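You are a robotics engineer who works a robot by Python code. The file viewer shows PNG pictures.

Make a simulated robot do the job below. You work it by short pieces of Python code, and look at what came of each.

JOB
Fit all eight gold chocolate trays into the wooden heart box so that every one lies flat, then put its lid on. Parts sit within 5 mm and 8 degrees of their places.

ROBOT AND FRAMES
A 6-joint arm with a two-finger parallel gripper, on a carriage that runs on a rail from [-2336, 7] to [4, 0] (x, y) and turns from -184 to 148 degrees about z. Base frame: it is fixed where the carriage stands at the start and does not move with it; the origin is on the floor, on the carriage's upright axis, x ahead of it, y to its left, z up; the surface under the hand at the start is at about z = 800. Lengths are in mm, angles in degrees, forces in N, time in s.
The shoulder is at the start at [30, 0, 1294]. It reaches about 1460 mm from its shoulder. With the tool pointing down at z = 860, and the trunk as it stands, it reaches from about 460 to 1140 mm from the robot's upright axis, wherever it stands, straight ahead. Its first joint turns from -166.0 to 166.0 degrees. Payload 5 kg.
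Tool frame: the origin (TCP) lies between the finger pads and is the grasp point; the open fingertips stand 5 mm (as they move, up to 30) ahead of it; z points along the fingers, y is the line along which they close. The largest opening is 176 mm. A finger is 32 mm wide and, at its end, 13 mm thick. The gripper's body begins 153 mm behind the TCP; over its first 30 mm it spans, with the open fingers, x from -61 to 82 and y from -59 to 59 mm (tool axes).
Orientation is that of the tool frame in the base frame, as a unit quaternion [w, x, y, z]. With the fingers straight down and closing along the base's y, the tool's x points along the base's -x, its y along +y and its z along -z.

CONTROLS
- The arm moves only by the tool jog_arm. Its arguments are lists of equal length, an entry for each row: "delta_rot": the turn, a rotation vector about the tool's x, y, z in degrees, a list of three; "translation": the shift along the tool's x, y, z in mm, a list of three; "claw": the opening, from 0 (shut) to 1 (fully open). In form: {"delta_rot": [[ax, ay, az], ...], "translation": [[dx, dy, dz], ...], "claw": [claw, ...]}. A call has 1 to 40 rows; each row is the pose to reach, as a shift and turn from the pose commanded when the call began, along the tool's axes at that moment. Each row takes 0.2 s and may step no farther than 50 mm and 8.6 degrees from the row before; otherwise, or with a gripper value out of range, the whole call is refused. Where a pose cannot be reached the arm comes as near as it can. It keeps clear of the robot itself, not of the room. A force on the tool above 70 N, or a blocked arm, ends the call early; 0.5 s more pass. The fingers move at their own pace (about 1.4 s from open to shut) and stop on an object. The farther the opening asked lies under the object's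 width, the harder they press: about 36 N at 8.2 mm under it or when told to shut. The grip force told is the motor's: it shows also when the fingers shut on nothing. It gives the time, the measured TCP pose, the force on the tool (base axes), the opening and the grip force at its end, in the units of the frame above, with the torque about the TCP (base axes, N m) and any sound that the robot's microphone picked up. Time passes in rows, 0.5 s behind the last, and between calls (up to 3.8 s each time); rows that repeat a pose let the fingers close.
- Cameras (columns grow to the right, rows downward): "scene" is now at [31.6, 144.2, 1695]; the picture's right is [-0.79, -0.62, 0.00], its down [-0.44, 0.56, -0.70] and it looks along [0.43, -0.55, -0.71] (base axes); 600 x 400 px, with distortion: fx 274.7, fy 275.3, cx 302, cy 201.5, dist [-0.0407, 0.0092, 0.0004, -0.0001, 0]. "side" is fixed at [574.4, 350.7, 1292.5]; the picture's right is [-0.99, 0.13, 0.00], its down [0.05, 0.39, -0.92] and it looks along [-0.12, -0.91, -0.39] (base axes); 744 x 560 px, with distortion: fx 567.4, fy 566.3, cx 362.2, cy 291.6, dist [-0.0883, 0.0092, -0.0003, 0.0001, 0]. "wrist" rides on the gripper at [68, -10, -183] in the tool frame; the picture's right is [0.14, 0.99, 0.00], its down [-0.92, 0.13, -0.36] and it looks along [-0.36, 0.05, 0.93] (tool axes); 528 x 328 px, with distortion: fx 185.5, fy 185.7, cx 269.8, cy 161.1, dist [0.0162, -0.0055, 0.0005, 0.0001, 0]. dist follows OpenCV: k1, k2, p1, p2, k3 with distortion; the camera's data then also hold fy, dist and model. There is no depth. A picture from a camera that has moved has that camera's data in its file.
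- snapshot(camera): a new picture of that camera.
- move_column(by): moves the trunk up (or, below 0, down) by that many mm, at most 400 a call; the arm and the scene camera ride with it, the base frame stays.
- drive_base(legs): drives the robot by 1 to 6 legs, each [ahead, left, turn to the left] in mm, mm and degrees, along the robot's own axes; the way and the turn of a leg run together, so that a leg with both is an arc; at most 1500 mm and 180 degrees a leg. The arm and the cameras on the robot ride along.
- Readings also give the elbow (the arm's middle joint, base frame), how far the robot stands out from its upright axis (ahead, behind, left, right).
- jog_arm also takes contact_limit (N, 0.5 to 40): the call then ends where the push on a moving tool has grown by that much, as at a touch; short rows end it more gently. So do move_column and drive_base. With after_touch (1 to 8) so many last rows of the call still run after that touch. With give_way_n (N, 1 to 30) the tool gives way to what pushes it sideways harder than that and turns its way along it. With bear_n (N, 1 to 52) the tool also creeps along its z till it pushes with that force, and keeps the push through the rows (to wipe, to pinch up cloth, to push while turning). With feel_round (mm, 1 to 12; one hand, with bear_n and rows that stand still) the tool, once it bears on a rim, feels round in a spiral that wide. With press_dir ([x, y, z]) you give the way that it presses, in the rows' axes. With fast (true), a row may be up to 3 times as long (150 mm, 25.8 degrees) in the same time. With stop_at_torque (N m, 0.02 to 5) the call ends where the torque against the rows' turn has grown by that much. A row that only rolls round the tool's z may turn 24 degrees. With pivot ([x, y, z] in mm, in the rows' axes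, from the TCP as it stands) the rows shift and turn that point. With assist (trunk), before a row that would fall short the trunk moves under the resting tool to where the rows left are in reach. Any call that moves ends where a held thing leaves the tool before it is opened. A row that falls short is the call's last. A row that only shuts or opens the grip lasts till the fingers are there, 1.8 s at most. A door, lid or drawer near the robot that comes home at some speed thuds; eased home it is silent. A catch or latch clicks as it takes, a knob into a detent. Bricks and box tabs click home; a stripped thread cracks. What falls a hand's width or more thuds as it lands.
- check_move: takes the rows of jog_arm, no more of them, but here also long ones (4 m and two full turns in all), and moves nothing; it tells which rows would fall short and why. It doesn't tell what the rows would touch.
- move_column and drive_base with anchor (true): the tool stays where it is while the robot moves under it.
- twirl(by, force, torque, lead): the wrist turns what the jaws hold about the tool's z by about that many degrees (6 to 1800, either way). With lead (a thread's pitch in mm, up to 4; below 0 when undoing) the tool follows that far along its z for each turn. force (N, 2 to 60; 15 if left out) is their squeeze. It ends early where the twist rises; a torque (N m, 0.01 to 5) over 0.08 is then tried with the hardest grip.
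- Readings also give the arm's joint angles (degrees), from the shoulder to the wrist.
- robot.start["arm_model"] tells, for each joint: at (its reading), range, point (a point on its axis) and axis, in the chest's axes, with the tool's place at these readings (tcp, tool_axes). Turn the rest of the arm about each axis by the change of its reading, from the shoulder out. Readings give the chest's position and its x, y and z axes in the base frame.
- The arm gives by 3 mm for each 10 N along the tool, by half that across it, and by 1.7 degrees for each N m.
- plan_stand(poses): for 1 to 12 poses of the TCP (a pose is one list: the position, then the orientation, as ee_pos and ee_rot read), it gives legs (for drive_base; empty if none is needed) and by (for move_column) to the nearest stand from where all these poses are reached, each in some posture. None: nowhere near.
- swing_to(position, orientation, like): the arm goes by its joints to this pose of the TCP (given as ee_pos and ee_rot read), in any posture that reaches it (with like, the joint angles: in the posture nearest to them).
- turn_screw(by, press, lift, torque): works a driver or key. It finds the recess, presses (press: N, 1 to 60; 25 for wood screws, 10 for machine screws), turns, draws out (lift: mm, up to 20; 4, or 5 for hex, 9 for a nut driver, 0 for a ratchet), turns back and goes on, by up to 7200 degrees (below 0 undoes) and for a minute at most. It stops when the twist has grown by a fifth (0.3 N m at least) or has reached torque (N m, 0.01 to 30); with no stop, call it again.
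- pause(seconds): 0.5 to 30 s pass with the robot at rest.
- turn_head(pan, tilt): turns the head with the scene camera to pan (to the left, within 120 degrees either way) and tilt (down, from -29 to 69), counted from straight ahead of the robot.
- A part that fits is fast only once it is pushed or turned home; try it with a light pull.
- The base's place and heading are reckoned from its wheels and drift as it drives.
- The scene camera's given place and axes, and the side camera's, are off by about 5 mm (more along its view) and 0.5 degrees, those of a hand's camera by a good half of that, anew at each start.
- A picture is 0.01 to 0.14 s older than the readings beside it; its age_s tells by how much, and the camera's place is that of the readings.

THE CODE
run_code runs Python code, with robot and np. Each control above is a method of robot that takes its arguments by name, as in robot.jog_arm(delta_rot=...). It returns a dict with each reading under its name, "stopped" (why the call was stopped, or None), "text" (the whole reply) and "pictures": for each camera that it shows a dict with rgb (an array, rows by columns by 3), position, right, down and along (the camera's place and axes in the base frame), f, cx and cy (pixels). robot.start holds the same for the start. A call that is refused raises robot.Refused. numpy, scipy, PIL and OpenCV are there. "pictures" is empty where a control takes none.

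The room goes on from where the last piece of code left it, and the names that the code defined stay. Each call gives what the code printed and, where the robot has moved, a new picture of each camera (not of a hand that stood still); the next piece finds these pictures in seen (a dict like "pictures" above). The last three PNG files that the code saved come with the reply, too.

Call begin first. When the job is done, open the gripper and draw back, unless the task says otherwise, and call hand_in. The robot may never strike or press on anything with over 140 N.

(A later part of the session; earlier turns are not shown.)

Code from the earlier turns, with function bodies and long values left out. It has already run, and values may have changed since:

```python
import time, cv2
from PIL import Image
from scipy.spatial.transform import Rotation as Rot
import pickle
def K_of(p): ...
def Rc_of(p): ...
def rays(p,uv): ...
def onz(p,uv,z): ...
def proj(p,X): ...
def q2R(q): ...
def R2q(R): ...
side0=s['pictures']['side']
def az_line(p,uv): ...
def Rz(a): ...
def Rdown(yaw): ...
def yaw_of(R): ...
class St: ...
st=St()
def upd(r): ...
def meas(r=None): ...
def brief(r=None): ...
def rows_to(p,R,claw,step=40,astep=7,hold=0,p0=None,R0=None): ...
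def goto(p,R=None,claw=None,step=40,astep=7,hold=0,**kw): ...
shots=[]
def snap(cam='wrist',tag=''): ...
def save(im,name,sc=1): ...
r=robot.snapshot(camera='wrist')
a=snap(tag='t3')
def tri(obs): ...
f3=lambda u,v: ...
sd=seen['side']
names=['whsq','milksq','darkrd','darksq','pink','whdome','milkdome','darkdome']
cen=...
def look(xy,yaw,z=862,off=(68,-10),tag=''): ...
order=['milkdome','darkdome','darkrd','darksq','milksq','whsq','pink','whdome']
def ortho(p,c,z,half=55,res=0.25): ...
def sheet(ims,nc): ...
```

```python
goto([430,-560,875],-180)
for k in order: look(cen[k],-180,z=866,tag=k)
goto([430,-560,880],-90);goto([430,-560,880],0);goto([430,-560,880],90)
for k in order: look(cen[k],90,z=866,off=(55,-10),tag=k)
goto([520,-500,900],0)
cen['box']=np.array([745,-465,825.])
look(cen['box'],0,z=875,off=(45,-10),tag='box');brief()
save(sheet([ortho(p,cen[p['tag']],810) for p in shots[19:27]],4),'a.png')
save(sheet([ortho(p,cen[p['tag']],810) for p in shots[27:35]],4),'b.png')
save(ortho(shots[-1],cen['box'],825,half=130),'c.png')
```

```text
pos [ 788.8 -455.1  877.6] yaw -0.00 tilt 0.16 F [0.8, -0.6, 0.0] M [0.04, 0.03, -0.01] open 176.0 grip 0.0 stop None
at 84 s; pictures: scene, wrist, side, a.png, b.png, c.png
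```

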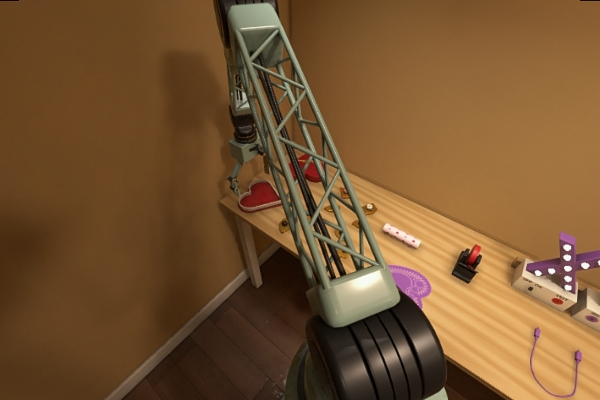

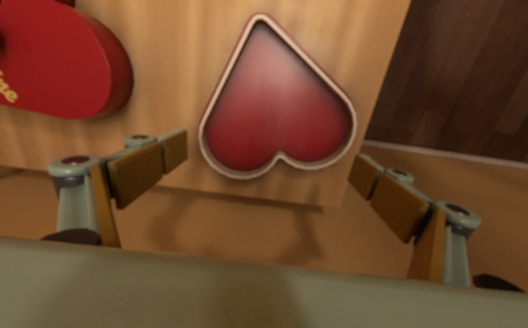

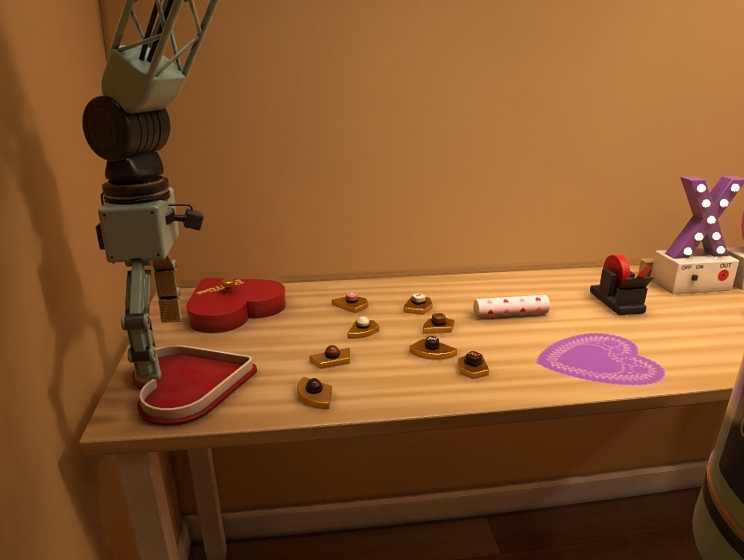

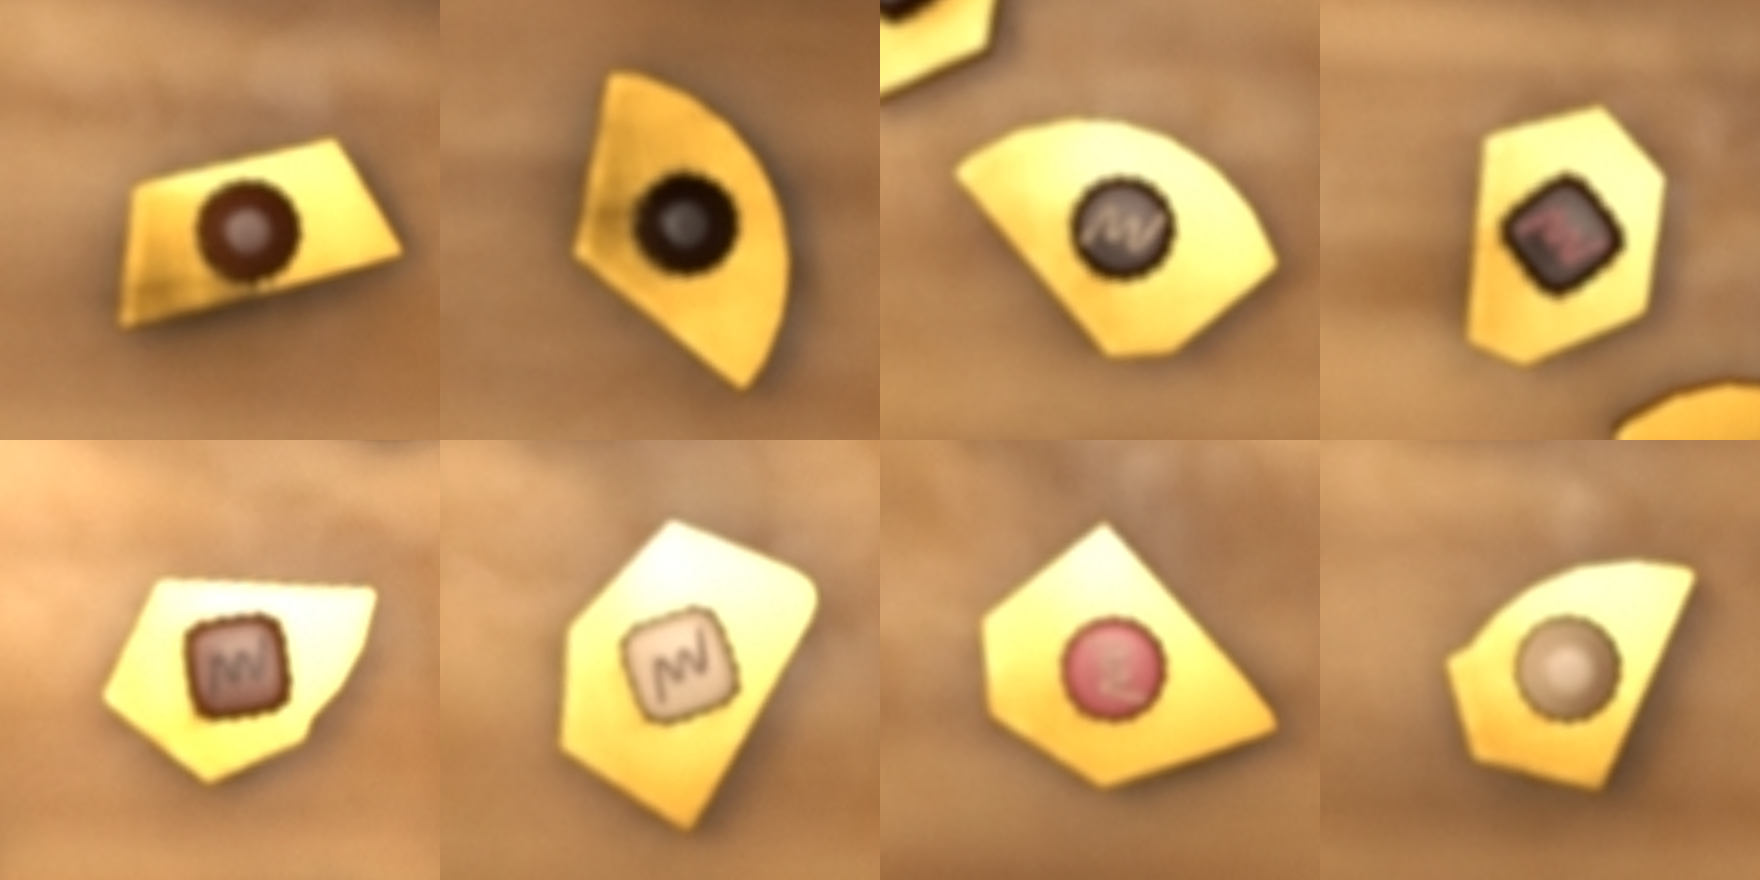

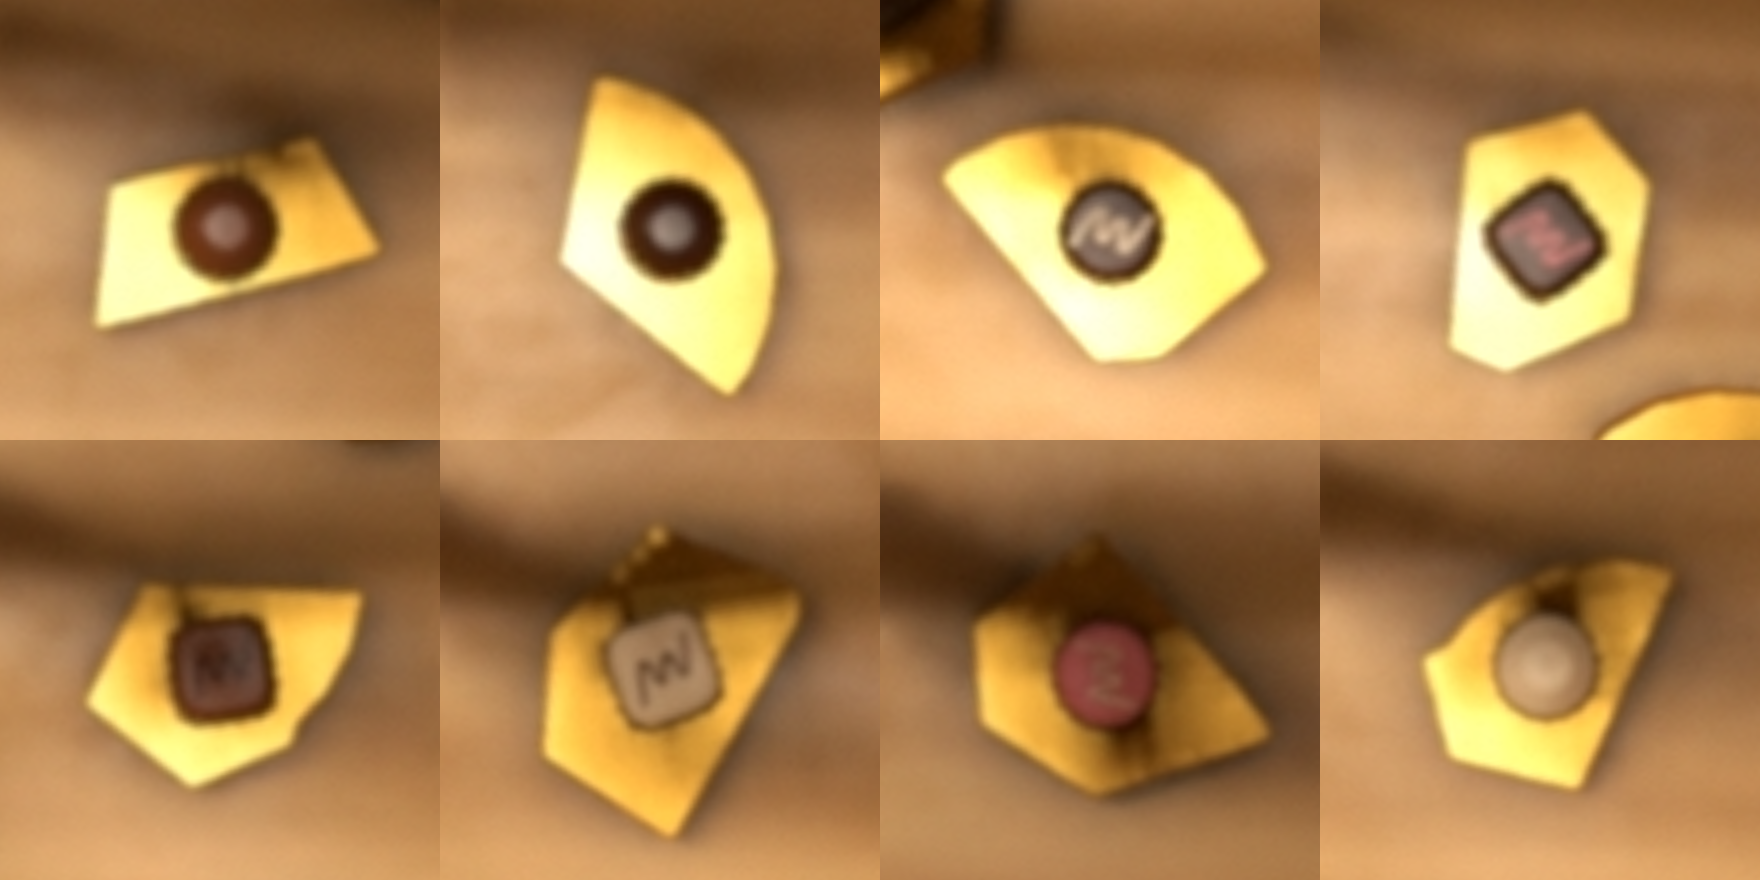

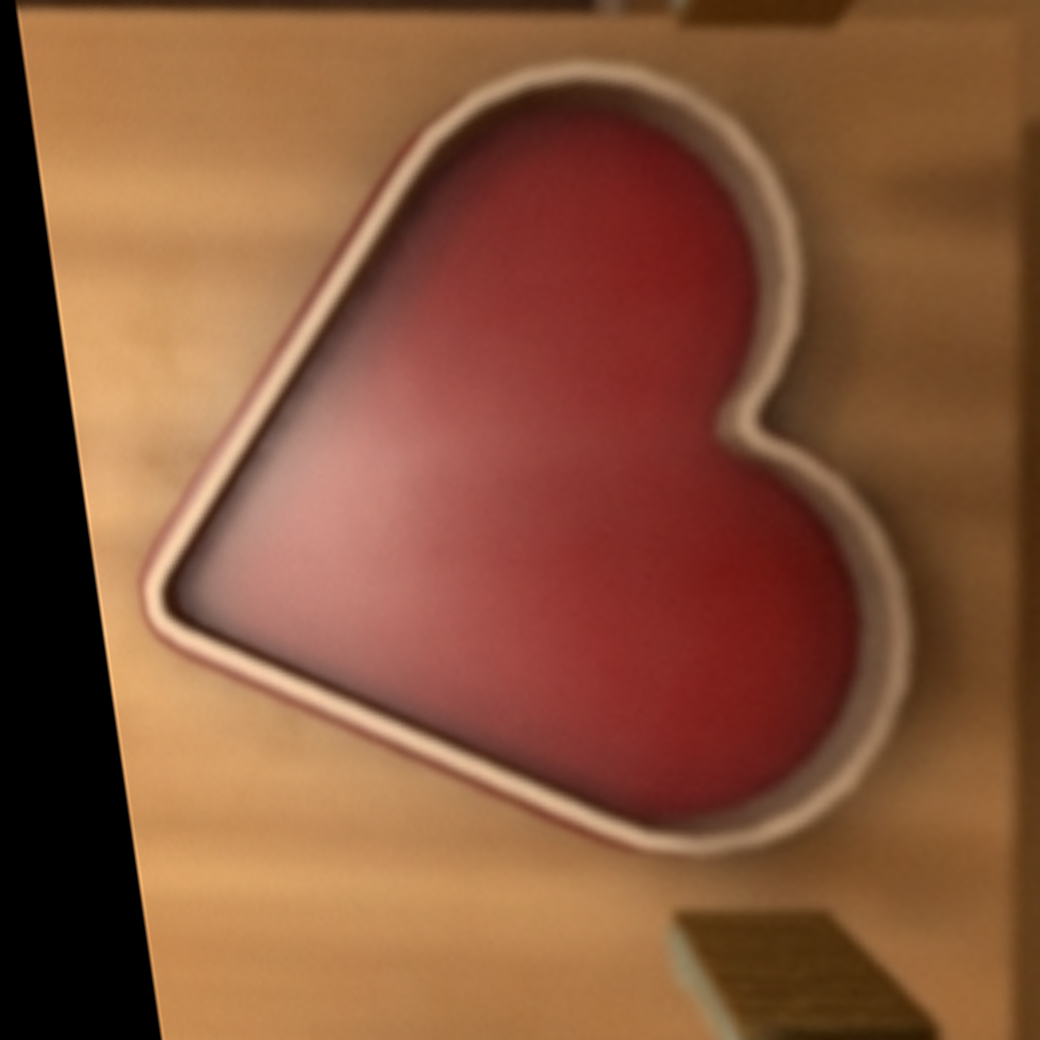

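```python
i0=len(shots)
look(cen['box'],0,z=875,off=(0,-10),tag='box')
look(cen['box']+[-10,0,0],-45,z=875,off=(45,-10),tag='box')
look(cen['box']+[-10,0,0],-90,z=875,off=(55,-10),tag='box')
look(cen['box']+[0,0,0],-135,z=875,off=(55,-10),tag='box')
look(cen['box']+[0,0,0],-180,z=875,off=(55,-10),tag='box')
goto([700,-480,900],-90);goto([700,-480,900],0)
look(cen['box']+[-10,0,0],45,z=875,off=(45,-10),tag='box')
look(cen['box']+[-10,0,0],90,z=875,off=(45,-10),tag='box')
goto([700,-520,930],0)
cen['lid']=np.array([700,-760,835.])
look(cen['lid'],0,z=915,off=(20,-10),tag='lid')
look(cen['lid'],-45,z=915,off=(0,-10),tag='lid')
look(cen['lid'],-90,z=915,off=(0,-10),tag='lid');brief()
save(sheet([ortho(p,cen['box'],825,half=120,res=.5) for p in shots[i0:i0+7]],4),'a.png')
save(sheet([ortho(p,cen['lid'],835,half=140,res=.5) for p in shots[i0+7:]],3),'b.png')
```

```text
pos [ 710.  -760.7  914.7] yaw -90.16 tilt 0.26 F [0.3, 0.2, 0.5] M [-0.02, -0.01, 0.02] open 176.0 grip 0.1 stop None
at 113 s; pictures: scene, wrist, side, a.png, b.png
```

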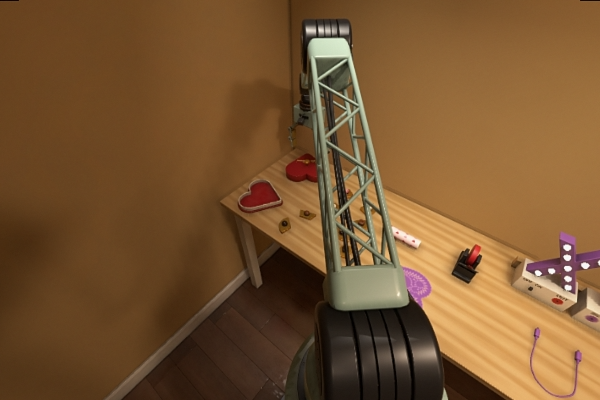

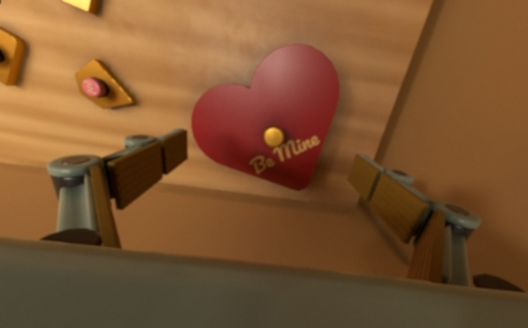

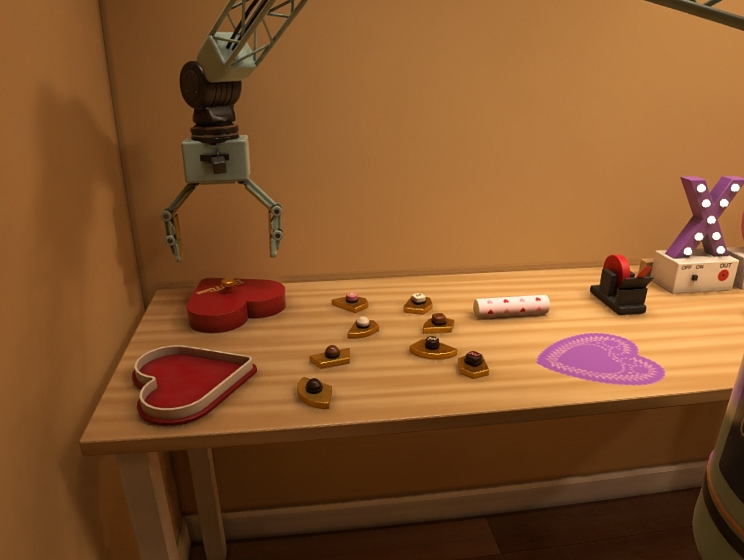

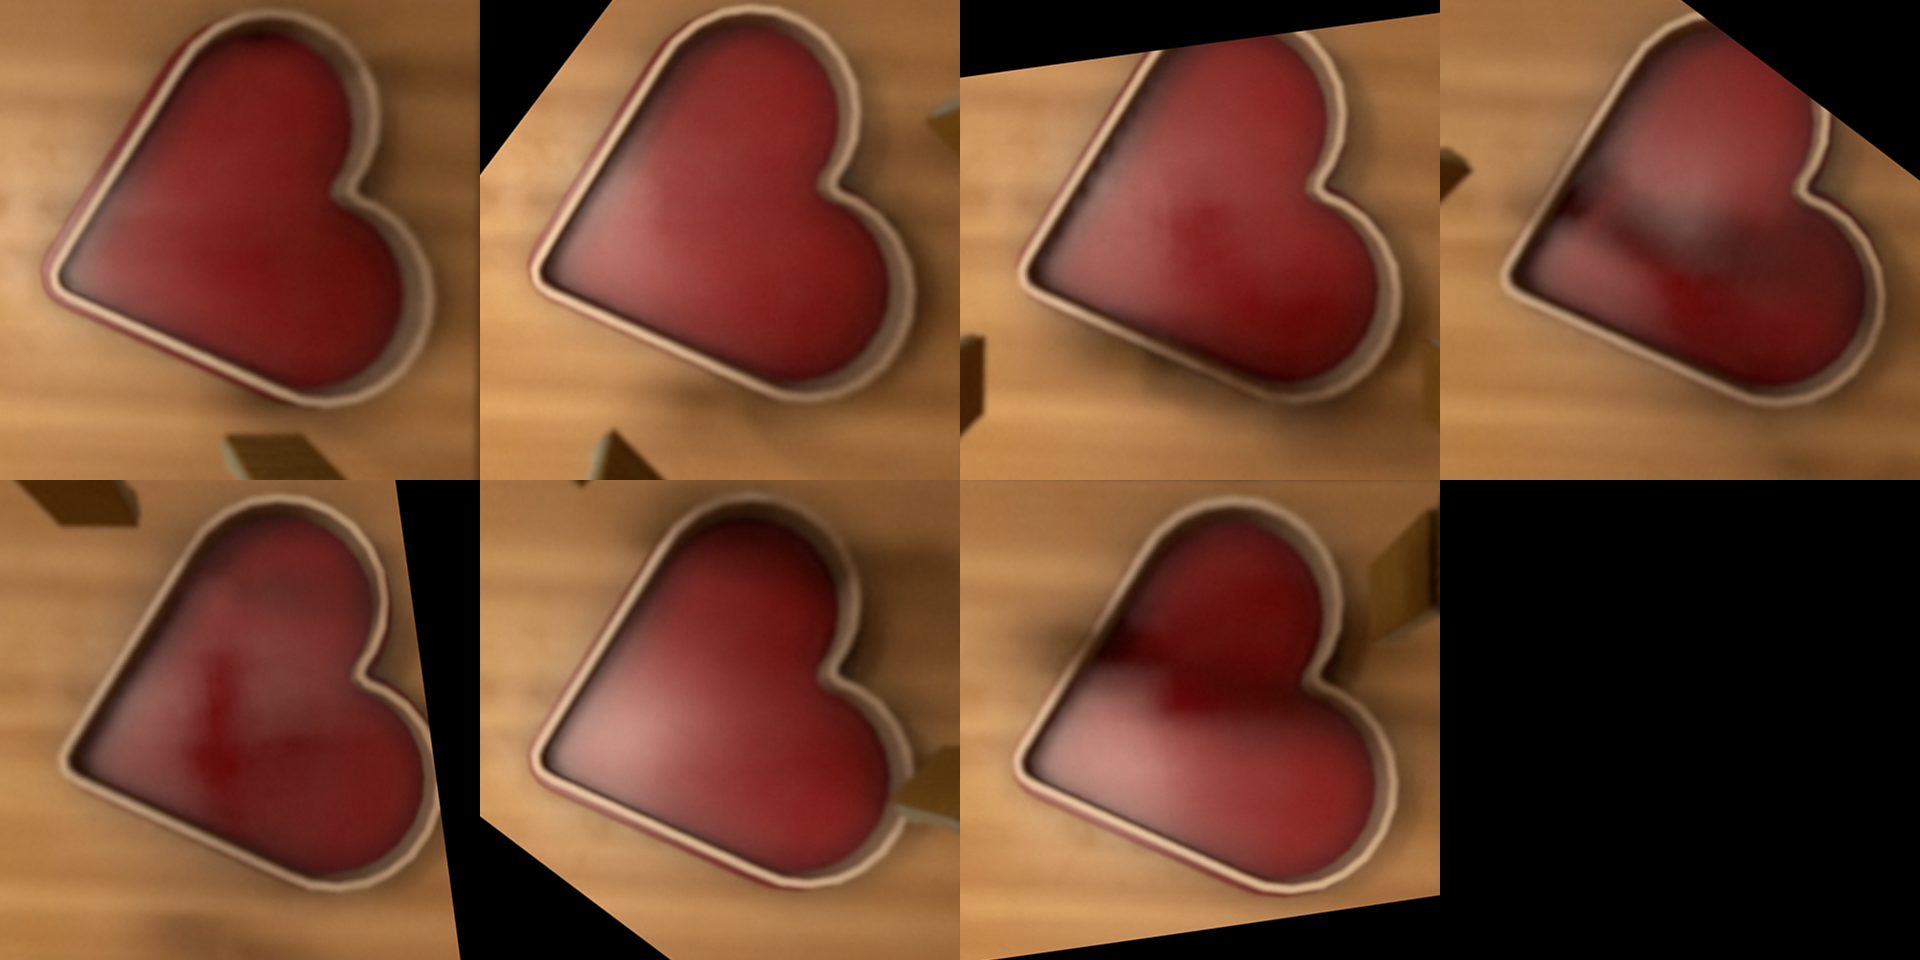

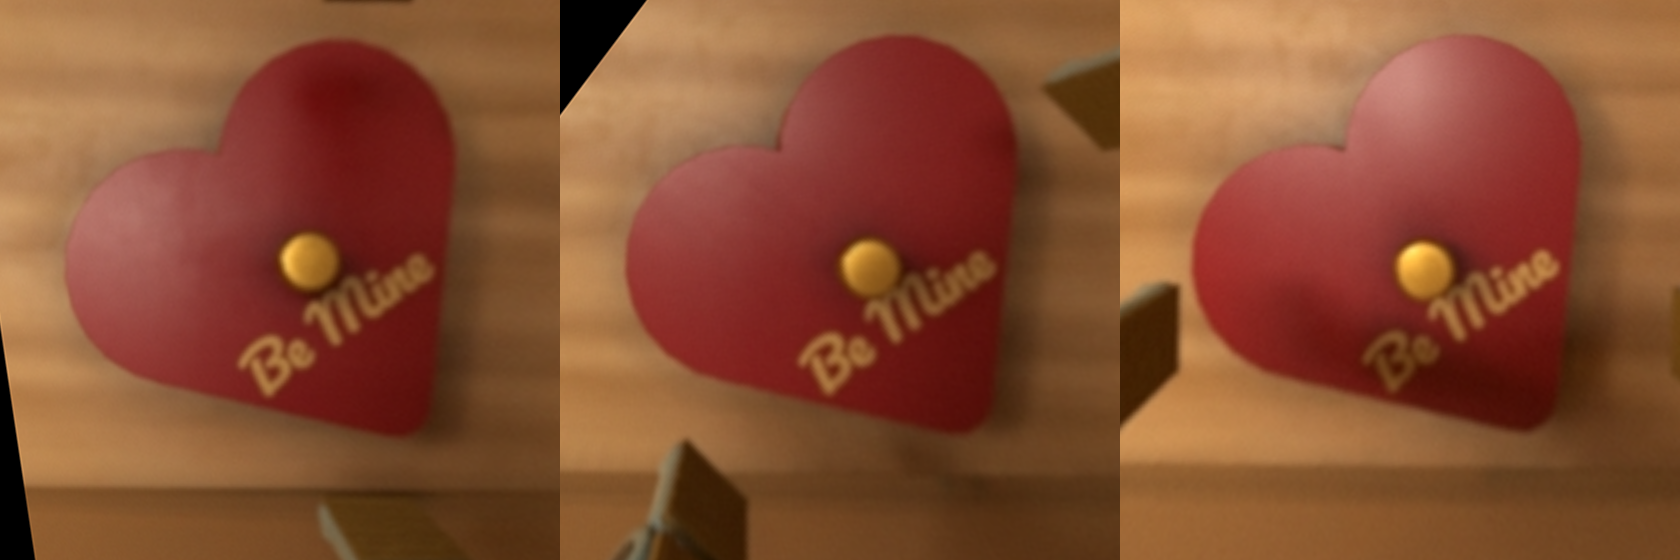

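```python
pickle.dump(shots,open('shots.pkl','wb'))
from scipy.optimize import least_squares
from scipy import ndimage as ndi, sparse
raw={'milkdome':((0,0),[(124,171),(327,123),(394,239),(108,315)]),
'darkdome':((440,0),[(599,58),(640,64),(700,97),(750,155),(778,235),(770,315),(735,375),(564,242)]),
'darkrd':((880,0),[(954,159),(1010,120),(1085,102),(1165,119),(1235,175),(1277,248),(1172,338),(1108,340)]),
'darksq':((1320,0),[(1480,122),(1597,89),(1663,162),(1641,295),(1519,349),(1462,325)]),
'milksq':((0,440),[(163,568),(383,577),(368,635),(345,676),(318,706),(312,726),(213,770),(107,686)]),
'whsq':((440,440),[(667,506),(803,562),(815,595),(685,819),(555,736),(563,614)]),
'pink':((880,440),[(1106,508),(1250,666),(1281,715),(1106,773),(990,698),(982,607)]),
'whdome':((1320,440),[(1432,650),(1457,635),(1500,589),(1560,557),(1620,546),(1686,557),(1590,778),(1461,745)])}
poly={};knob={}
kn={'milkdome':(239,215),'darkdome':(675,211),'darkrd':(1122,213),'darksq':(1557,218),'milksq':(243,653),'whsq':(675,652),'pink':(1115,653),'whdome':(1556,656)}
def px2w(k,v):
    o=raw[k][0];v=(np.array(v,float).reshape(-1,2)-o)*.25-55
    return np.c_[cen[k][0]+v[:,0]-1.2,cen[k][1]-v[:,1]-2.4]
for k in names:
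    poly[k]=px2w(k,raw[k][1])[::-1].copy();knob[k]=px2w(k,kn[k])[0]   # CCW
def area(P): return .5*np.sum(P[:,0]*np.roll(P[:,1],-1)-P[:,1]*np.roll(P[:,0],-1))
print({k:round(area(poly[k])) for k in names},sum(area(poly[k]) for k in names))
gm=np.zeros((984,1584),np.uint8)
for pl in [[(565,383),(470,405),(375,398),(368,440),(310,460),(230,452),(138,483),(143,530),(170,580),(165,685),(110,705),(370,760),(355,635),(370,632),(495,528),(568,478)],
 [(1068,453),(1112,460),(1160,498),(1242,508),(1247,560),(1300,595),(1380,603),(1447,655),(1432,700),(1412,730),(1417,815),(1584,830),(1584,900),(1210,840),(1225,735),(1108,607),(1038,545)],[(0,703),(1584,873),(1584,984),(0,984)]]:
    cv2.fillPoly(gm,[np.array(pl,np.int32)],1)
gmask=cv2.dilate(cv2.resize(gm,(528,328),interpolation=cv2.INTER_NEAREST),np.ones((9,9),np.uint8))>0
gmask[:4]=gmask[-4:]=True;gmask[:,:4]=gmask[:,-4:]=True
# nominal hand-eye
w=[p for p in shots if p['cam']=='wrist']
tc=np.array([p['ee_R'].T@(p['position']-p['ee_pos']) for p in w]);print(tc.mean(0),tc.std(0))
Rn=Rot.from_matrix([p['ee_R'].T@Rc_of(p) for p in w]);Rtc=Rn.mean().as_matrix();ttc=tc.mean(0)
print(Rtc.round(4),(Rn*Rn.mean().inv()).as_rotvec(degrees=True).std(0))
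def orth(R):
    u,_,v=np.linalg.svd(R);return u@v
for p in w:
    p['Rt']=orth(Rc_of(p))@Rtc.T; p['pt']=p['ee_pos'].copy()
def rv2R(v): return Rot.from_rotvec(np.radians(v)).as_matrix()
def camof(p,he,dv=np.zeros(6)):
    # he: shift (tool axes) and turn of the camera; dv: shift of TCP (base) and turn about the TCP (base)
    Rt=rv2R(dv[3:])@p['Rt'];Rc=Rt@rv2R(he[3:])@Rtc
    q=dict(p);q['position']=p['pt']+dv[:3]+Rt@(ttc+he[:3]);q['right'],q['down'],q['along']=Rc.T
    return q
def edge_samples(P,sp=2.0,end=2.2):
    out=[]
    for i in range(len(P)):
        a,b=P[i],P[(i+1)%len(P)];L=np.linalg.norm(b-a);t=(b-a)/L;n=np.array([t[1],-t[0]])
        m=int((L-2*end)//sp)+1 if L>2*end else 1
        for s_ in (np.linspace(end,L-end,m) if m>1 else [L/2]): out.append([i,*(a+t*s_),*n])
    return np.array(out)
def samp(img,uv):
    uv=np.asarray(uv,float)
    return np.stack([ndi.map_coordinates(img[...,c],[uv[...,1],uv[...,0]],order=3,mode='nearest',prefilter=False) for c in range(img.shape[2])],-1)
def prep(p):
    if 'sp' not in p:
        f=p['rgb'].astype(float);p['sp']=np.stack([ndi.spline_filter(f[...,c]) for c in range(3)],-1).astype(np.float32)
    return p['sp']
def unmasked(uv,mask):
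    u=np.round(uv).astype(int);ok=(u[:,0]>=0)&(u[:,0]<mask.shape[1])&(u[:,1]>=0)&(u[:,1]<mask.shape[0])
    ok[ok]=~mask[u[ok,1],u[ok,0]];return ok
def find_edges(q,xy,n,z,rng=2.5,mask=None,minG=8):
    # subpixel colour edges along the normals; returns uv, strength, ok
    X=np.c_[xy,np.broadcast_to(z,len(xy))];uv=proj(q,X)
    tt=proj(q,X+np.c_[-n[:,1],n[:,0],0*n[:,0]]*.5)-uv;tt/=np.linalg.norm(tt,axis=1,keepdims=True)
    nn=np.c_[tt[:,1],-tt[:,0]];dn=proj(q,X+np.c_[n,0*n[:,0]]*.5)-uv;nn*=np.sign((nn*dn).sum(1))[:,None]
    sc=(nn*dn).sum(1)*2
    s_=np.arange(-rng-.5,rng+.51,.125)
    pr=sum(samp(prep(q),uv[:,None]+nn[:,None]*s_[None,:,None]+tt[:,None]*o) for o in(-.8,0,.8))/3
    g=np.linalg.norm(pr[:,8:]-pr[:,:-8],axis=2);sg=s_[4:-4];j=g.argmax(1);G=g.max(1)
    wgt=np.clip(g-.75*G[:,None],0,None)*(abs(sg[None]-sg[j][:,None])<1.5);off=(wgt*sg).sum(1)/np.maximum(wgt.sum(1),1e-9)
    ok=(j>0)&(j<len(sg)-1)&(G>minG)
    if mask is not None: ok&=unmasked(uv,mask)
    return uv+nn*off[:,None],G,ok,sc
def tray_vis(q,k,E,zt,P=None,kb=None):
    c=q['position'];kb=knob[k] if kb is None else kb
    away=((c[:2]-E[:,1:3])*E[:,3:5]).sum(1)<4
    X=np.c_[E[:,1:3],np.full(len(E),zt)];d=c-X
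    ok=away&(np.linalg.norm(d[:,:2],axis=1)<260)
    for h in(0,5,10,15):
        Y=X+d*(h/d[:,2])[:,None];ok&=np.linalg.norm(Y[:,:2]-kb,axis=1)>(17.5 if 'sq' in k else 15.5)
    return ok
he=np.array([-2.4,-1.5,0,0,0,0.]);zt=810.
tv=[p for p in w if p['tag'] in names or p['tag'] in('t1','t2','t3')]
dvs={p['id']:np.zeros(6) for p in w}
def measure(rng):
    obs=[]
    for p in tv:
        q=camof(p,he,dvs[p['id']]);prep(p);q['sp']=p['sp']
        for ki,k in enumerate(names):
            E=edge_samples(poly[k]);E=E[tray_vis(q,k,E,zt)]
            if len(E)==0: continue
            uv,G,ok,sc=find_edges(q,E[:,1:3],E[:,3:5],zt,rng,gmask,12)
            for j in np.where(ok)[0]: obs.append([p['id'],ki,E[j,0],*uv[j],G[j],sc[j]])
    return np.array(obs)
obs=measure(3.5);print(obs.shape)
```

```text
{'whsq': 3111, 'milksq': 2330, 'darkrd': 2921, 'darksq': 2429, 'pink': 2855, 'whdome': 2268, 'milkdome': 2085, 'darkdome': 2668} 20667.656250000007
[  68.31192039   -9.58765427 -181.76795139] [1.02547514 1.07284183 0.76773473]
[[ 1.383e-01 -9.231e-01 -3.589e-01]
 [ 9.904e-01  1.288e-01  5.050e-02]
 [-3.000e-04 -3.624e-01  9.320e-01]] [0.07452879 0.07645276 0.06968164]
(6738, 7)
at 113 s; pictures: none, as the robot has not moved
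```

```python
def ncoords(p,uv):
    n=cv2.undistortPointsIter(np.asarray(uv,float).reshape(-1,1,2),K_of(p),np.asarray(p['dist'],float),None,None,(3,50,1e-9)).reshape(-1,2)
    return np.c_[n,np.ones(len(n))]
def run_ba(obs,sig_t=0.7,sig_r=0.25):
    global he,zt
    ids=[p['id'] for p in tv];nv=len(ids);vi=np.array([ids.index(int(i)) for i in obs[:,0]])
    offs=np.cumsum([0]+[len(poly[k]) for k in names]);V0=np.vstack([poly[k] for k in names])
    ki=obs[:,1].astype(int);ia=offs[ki]+obs[:,2].astype(int);ib=offs[ki]+(obs[:,2].astype(int)+1)%np.diff(offs)[ki]
    nc=ncoords(tv[0],obs[:,3:5]);wt=obs[:,6]/0.35*np.clip(obs[:,5]/40,.4,1)
    nV=len(V0);T0=np.roll(V0,-1,0)
    def unpack(x): return x[:6],x[6],x[7],x[8:8+6*nv].reshape(nv,6),x[8+6*nv:].reshape(-1,2)
    def res(x):
        h,z,bias,D,V=unpack(x)
        qs=[camof(p,h,D[i]) for i,p in enumerate(tv)]
        C=np.array([q['position'] for q in qs])[vi];Rr=np.array([Rc_of(q) for q in qs])[vi]
        d=np.einsum('nij,nj->ni',Rr,nc);X=C[:,:2]+d[:,:2]*((z-C[:,2])/d[:,2])[:,None]
        t=V[ib]-V[ia];t/=np.linalg.norm(t,axis=1,keepdims=True)
        e=((X-V[ia])*np.c_[t[:,1],-t[:,0]]).sum(1)-bias*(obs[:,5]-40)/100
        r=e*wt;r=np.sign(r)*np.sqrt(2*np.log1p(r*r/2))
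        return np.r_[r,(D/([sig_t]*3+[sig_r]*3)).ravel()*2,h/[3,3,3,.4,.4,.4]*2,((V-V0)/1.5).ravel(),(z-810)/3]
    x0=np.r_[he,zt,0,np.ravel([dvs[i] for i in ids]),V0.ravel()]
    n=len(obs);m=len(res(x0));S=sparse.lil_matrix((m,len(x0)),dtype=int);S[:n,:8]=1
    ar=np.arange(n)
    for j in range(6): S[ar,8+6*vi+j]=1
    for j in range(2): S[ar,8+6*nv+2*ia+j]=1;S[ar,8+6*nv+2*ib+j]=1
    for j in range(6*nv): S[n+j,8+j]=1
    for j in range(6): S[n+6*nv+j,j]=1
    for j in range(2*nV): S[n+6*nv+6+j,8+6*nv+j]=1
    S[m-1,6]=1
    from scipy.optimize._numdiff import approx_derivative,group_columns
    S=S.tocsr();grp=group_columns(S);x=x0
    for it in range(12):
        r=res(x);J=approx_derivative(res,x,method='2-point',abs_step=1e-4,sparsity=(S,grp));H=(J.T@J).toarray()
        dx=-np.linalg.solve(H+1e-3*np.eye(len(x)),J.T@r)
        for a in(1,.5,.25,.1):
            if (res(x+a*dx)**2).sum()<(r**2).sum(): x=x+a*dx;break
    he,zt,bias,D,V=unpack(x)
    for i,id_ in enumerate(ids): dvs[id_]=D[i]
    for i,k in enumerate(names): poly[k]=V[offs[i]:offs[i+1]].copy()
    sd=np.sqrt(np.diag(np.linalg.inv(H)))*2
    r=res(x)[:n];print('he',he.round(2),'+-',sd[:6].round(2),'zt %.2f+-%.2f bias %.2f'%(zt,sd[6],bias),'rms',r.std().round(2),'dv std',D.std(0).round(2))
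t0=time.time()
run_ba(obs);obs=measure(2.5);run_ba(obs);obs=measure(1.8);run_ba(obs);print(time.time()-t0,len(obs))
for p in tv: print(p['id'],p['tag'],round(yaw_of(p['Rt'])),dvs[p['id']].round(2),'tiltvec',Rot.from_matrix(p['Rt']@Rdown(yaw_of(p['Rt'])).T).as_rotvec(degrees=True).round(2))
```

```text
he [-1.23 -0.01  0.58  0.26 -0.3  -0.34] +- [0.29 0.25 2.68 0.06 0.07 0.06] zt 809.94+-2.69 bias 0.48 rms 0.57 dv std [0.52 0.52 0.39 0.09 0.1  0.08]
he [-1.22 -0.04  0.63  0.25 -0.31 -0.34] +- [0.28 0.24 2.68 0.05 0.07 0.06] zt 809.95+-2.68 bias 0.43 rms 0.5 dv std [0.52 0.53 0.42 0.09 0.11 0.08]
he [-1.22 -0.03  0.62  0.25 -0.31 -0.34] +- [0.28 0.24 2.68 0.05 0.07 0.06] zt 809.97+-2.68 bias 0.44 rms 0.49 dv std [0.52 0.53 0.43 0.09 0.11 0.08]
7.521131753921509 6672
0 t1 0 [ 0.21 -0.17  0.37  0.01 -0.06  0.05] tiltvec [ 0.04 -0.04 -0.  ]
1 t2 0 [ 0.15 -0.14 -0.   -0.05  0.05  0.12] tiltvec [-0.05 -0.02  0.  ]
2 t3 0 [-0.14 -0.57  0.54 -0.03  0.16  0.19] tiltvec [-0.46  0.29 -0.  ]
3 milkdome 0 [-0.45 -0.52 -0.1  -0.08  0.04 -0.04] tiltvec [-0.03  0.08 -0.  ]
4 darkdome 0 [ 0.75  0.34 -0.   -0.06 -0.06 -0.13] tiltvec [-0.12  0.01 -0.  ]
5 darkrd 0 [-0.35 -0.39  0.25  0.13  0.01  0.08] tiltvec [-0.02 -0.05  0.  ]
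6 darksq 0 [-0.05 -0.32  0.29 -0.11 -0.19  0.03] tiltvec [-0.03 -0.04  0.  ]
7 milksq 0 [-0.35  0.11  0.24  0.18 -0.11  0.05] tiltvec [-0.    0.05 -0.  ]
8 whsq 0 [-0.12  1.39  0.04 -0.01  0.32 -0.07] tiltvec [ 0.04 -0.07 -0.  ]
9 pink 0 [-0.41  0.8   0.56  0.06  0.04  0.11] tiltvec [-0.02  0.11 -0.  ]
10 whdome 0 [ 1.16 -0.91  0.07  0.06 -0.07 -0.14] tiltvec [-0.13  0.06 -0.  ]
11 milkdome -90 [ 0.05  0.29  0.19 -0.05  0.17 -0.04] tiltvec [ 0.05 -0.15  0.  ]
12 darkdome -90 [-1.08  0.44 -0.18  0.08  0.1  -0.07] tiltvec [ 0.04 -0.05  0.  ]
13 darkrd -90 [ 1.17  0.91 -0.96 -0.05 -0.02  0.02] tiltvec [ 0.14 -0.28  0.  ]
14 darksq -90 [-0.42  0.4   0.03 -0.09 -0.06 -0.06] tiltvec [-0.09  0.03  0.  ]
15 milksq -90 [ 0.46 -0.06  0.01  0.02  0.12  0.  ] tiltvec [ 0.19 -0.15  0.  ]
16 whsq -90 [-0.14 -0.87  0.18 -0.05  0.21 -0.07] tiltvec [ 0.11 -0.14  0.  ]
17 pink -90 [-0.02 -0.    0.34  0.02  0.05  0.  ] tiltvec [ 0.1  -0.15  0.  ]
18 whdome -90 [ 0.84 -0.44 -0.98 -0.03  0.07  0.03] tiltvec [-0.01 -0.18 -0.  ]
19 milkdome -180 [-0.43 -0.48 -1.15 -0.16  0.11 -0.1 ] tiltvec [-0.08  0.09 -0.  ]
20 darkdome -180 [ 0.04  0.11  0.8  -0.11  0.12 -0.08] tiltvec [0.01 0.13 0.  ]
21 darkrd -180 [-0.4   1.03 -0.49  0.24  0.04  0.03] tiltvec [ 0.08 -0.01 -0.  ]
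22 darksq -180 [ 0.37  0.06 -0.15  0.09 -0.05 -0.09] tiltvec [-0.06  0.05 -0.  ]
23 milksq -180 [-0.48 -0.03 -0.02  0.12  0.02  0.06] tiltvec [0.07 0.19 0.  ]
24 whsq -180 [ 0.53  0.45  0.01 -0.06 -0.05 -0.07] tiltvec [0.11 0.16 0.  ]
25 pink -180 [-0.84  0.14  0.41 -0.12 -0.03  0.03] tiltvec [0.17 0.1  0.  ]
26 whdome -180 [ 0.04 -0.7  -0.03 -0.06  0.17 -0.11] tiltvec [0.05 0.06 0.  ]
27 milkdome 90 [-0.64  0.04 -0.37 -0.05  0.07 -0.01] tiltvec [-0.06  0.17  0.  ]
28 darkdome 90 [-0.12  0.01  0.19 -0.02 -0.01 -0.01] tiltvec [-0.03  0.02  0.  ]
29 darkrd 90 [-0.06 -0.28 -0.74  0.1   0.07 -0.05] tiltvec [ 0.06 -0.09  0.  ]
30 darksq 90 [ 0.58  0.13  0.16 -0.03 -0.1   0.11] tiltvec [ 0.04 -0.04  0.  ]
31 milksq 90 [-0.06 -0.66  0.06 -0.17  0.03  0.04] tiltvec [ 0.07 -0.01  0.  ]
32 whsq 90 [-0.42 -0.3  -0.11 -0.01  0.1   0.11] tiltvec [ 0.09  0.05 -0.  ]
33 pink 90 [ 0.69 -0.33  0.31  0.   -0.01  0.14] tiltvec [ 0.02  0.15 -0.  ]
34 whdome 90 [-0.1   0.56  0.26 -0.07  0.25  0.07] tiltvec [-0.06 -0.05 -0.  ]
at 113 s; pictures: none, as the robot has not moved
```

```python
A=[];B=[]
for p in tv:
    q=camof(p,he,dvs[p['id']]);q0=camof(p,he)
    a=p['position']-(p['pt']+p['Rt']@ttc)   # given camera place minus TCP-derived
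    b=q['position']-q0['position']
    A.append(a);B.append(b);print(p['id'],a.round(2),b.round(2),dvs[p['id']][:3].round(2))
A=np.array(A);B=np.array(B);Dv=np.array([dvs[p['id']] for p in tv])
for j in range(3): print(np.corrcoef(A[:,j],B[:,j])[0,1].round(2),np.polyfit(A[:,j],B[:,j],1).round(2),np.corrcoef(A[:,j],Dv[:,j])[0,1].round(2),np.polyfit(A[:,j],Dv[:,j],1).round(2))
# repeat readings at rest
for i in range(3):
    r=robot.pause(seconds=0.5);a=robot.snapshot(camera='wrist')['pictures']['wrist'];print(r['ee_pos'],r['ee_rot'],r['joint angles'],a['position'],a['along'])
```

```text
0 [-0.67  0.72  1.48] [ 0.02 -0.24  0.29] [ 0.21 -0.17  0.37]
1 [-0.11 -0.92 -0.35] [ 0.33 -0.12  0.07] [ 0.15 -0.14 -0.  ]
2 [ 0.08 -0.12  1.22] [ 0.4  -0.68  0.73] [-0.14 -0.57  0.54]
3 [-0.96  0.15  0.13] [-0.33 -0.21 -0.04] [-0.45 -0.52 -0.1 ]
4 [ 1.07  0.14 -1.6 ] [ 0.55  0.66 -0.06] [ 0.75  0.34 -0.  ]
5 [-1.21 -1.01  0.49] [-0.29 -0.9   0.24] [-0.35 -0.39  0.25]
6 [ 0.25  0.51 -0.13] [-0.66 -0.01  0.08] [-0.05 -0.32  0.29]
7 [-1.33  0.15  0.58] [-0.7  -0.53  0.07] [-0.35  0.11  0.24]
8 [-0.64  1.04  0.13] [0.87 1.5  0.41] [-0.12  1.39  0.04]
9 [-0.82  0.8   1.3 ] [-0.26  0.5   0.6 ] [-0.41  0.8   0.56]
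10 [ 0.51 -2.02  0.24] [ 0.9  -0.95 -0.03] [ 1.16 -0.91  0.07]
11 [-0.16 -0.44  0.1 ] [0.64 0.45 0.16] [0.05 0.29 0.19]
12 [-1.96  0.12 -1.1 ] [-0.69  0.21 -0.07] [-1.08  0.44 -0.18]
13 [ 1.11  1.06 -1.29] [ 1.07  1.05 -1.02] [ 1.17  0.91 -0.96]
14 [-1.17  0.14  0.13] [-0.55  0.71 -0.09] [-0.42  0.4   0.03]
15 [ 1.78 -0.71 -0.67] [ 0.83 -0.13  0.05] [ 0.46 -0.06  0.01]
16 [-1.09 -1.36  0.63] [ 0.6  -0.71  0.16] [-0.14 -0.87  0.18]
17 [-1.05  0.22 -0.36] [ 0.14 -0.05  0.37] [-0.02 -0.    0.34]
18 [-0.22 -0.65 -1.62] [ 1.01 -0.34 -1.  ] [ 0.84 -0.44 -0.98]
19 [ 0.33 -1.69 -1.24] [-0.05 -0.1  -1.31] [-0.43 -0.48 -1.15]
20 [ 0.31 -0.15  0.79] [0.42 0.36 0.64] [0.04 0.11 0.8 ]
21 [-1.75  1.28  0.1 ] [-0.27  0.31 -0.5 ] [-0.4   1.03 -0.49]
22 [-0.54 -0.78  0.11] [ 0.22 -0.35 -0.07] [ 0.37  0.06 -0.15]
23 [-1.78  0.02 -0.45] [-0.43 -0.33 -0.02] [-0.48 -0.03 -0.02]
24 [-0.28  0.22 -1.  ] [0.37 0.57 0.07] [0.53 0.45 0.01]
25 [-3.5   0.07 -0.28] [-0.95  0.57  0.43] [-0.84  0.14  0.41]
26 [ 0.63 -0.66 -0.4 ] [ 0.59 -0.65 -0.23] [ 0.04 -0.7  -0.03]
27 [-2.    0.54  0.49] [-0.45  0.18 -0.33] [-0.64  0.04 -0.37]
28 [ 0.3  -0.47  0.8 ] [-0.17  0.07  0.21] [-0.12  0.01  0.19]
29 [-0.98 -0.38 -0.11] [ 0.12 -0.6  -0.87] [-0.06 -0.28 -0.74]
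30 [-0.9  -0.85  1.17] [0.38 0.24 0.2 ] [0.58 0.13 0.16]
31 [-1.51 -0.96  1.21] [ 0.09 -0.11  0.25] [-0.06 -0.66  0.06]
32 [-1.97 -0.77  0.05] [ 0.02 -0.25 -0.11] [-0.42 -0.3  -0.11]
33 [-0.06 -1.11  0.68] [ 0.84 -0.31  0.31] [ 0.69 -0.33  0.31]
34 [-1.51  2.13  0.75] [0.78 0.79 0.29] [-0.1   0.56  0.26]
0.63 [0.33 0.36] 0.7 [0.34 0.21]
0.66 [0.42 0.09] 0.74 [0.45 0.08]
0.64 [ 0.36 -0.02] 0.63 [ 0.33 -0.02]
[710.0, -760.7, 914.8] [-0.002, 0.708, 0.707, 0.001] [48.3, 68.1, 0.0, 58.9, 0.1, 53.3, 41.7] [ 699.5 -693.8 1096.2] [ 0.0471 -0.3545 -0.9339]
[710.0, -760.7, 914.8] [-0.002, 0.708, 0.707, 0.001] [48.3, 68.1, 0.0, 58.9, 0.1, 53.3, 41.7] [ 699.5 -693.8 1096.2] [ 0.0471 -0.3545 -0.9339]
[710.0, -760.7, 914.8] [-0.002, 0.708, 0.707, 0.001] [48.3, 68.1, 0.0, 58.9, 0.1, 53.3, 41.7] [ 699.5 -693.8 1096.1] [ 0.0471 -0.3545 -0.9339]
at 115 s; pictures: scene, wrist, side
```

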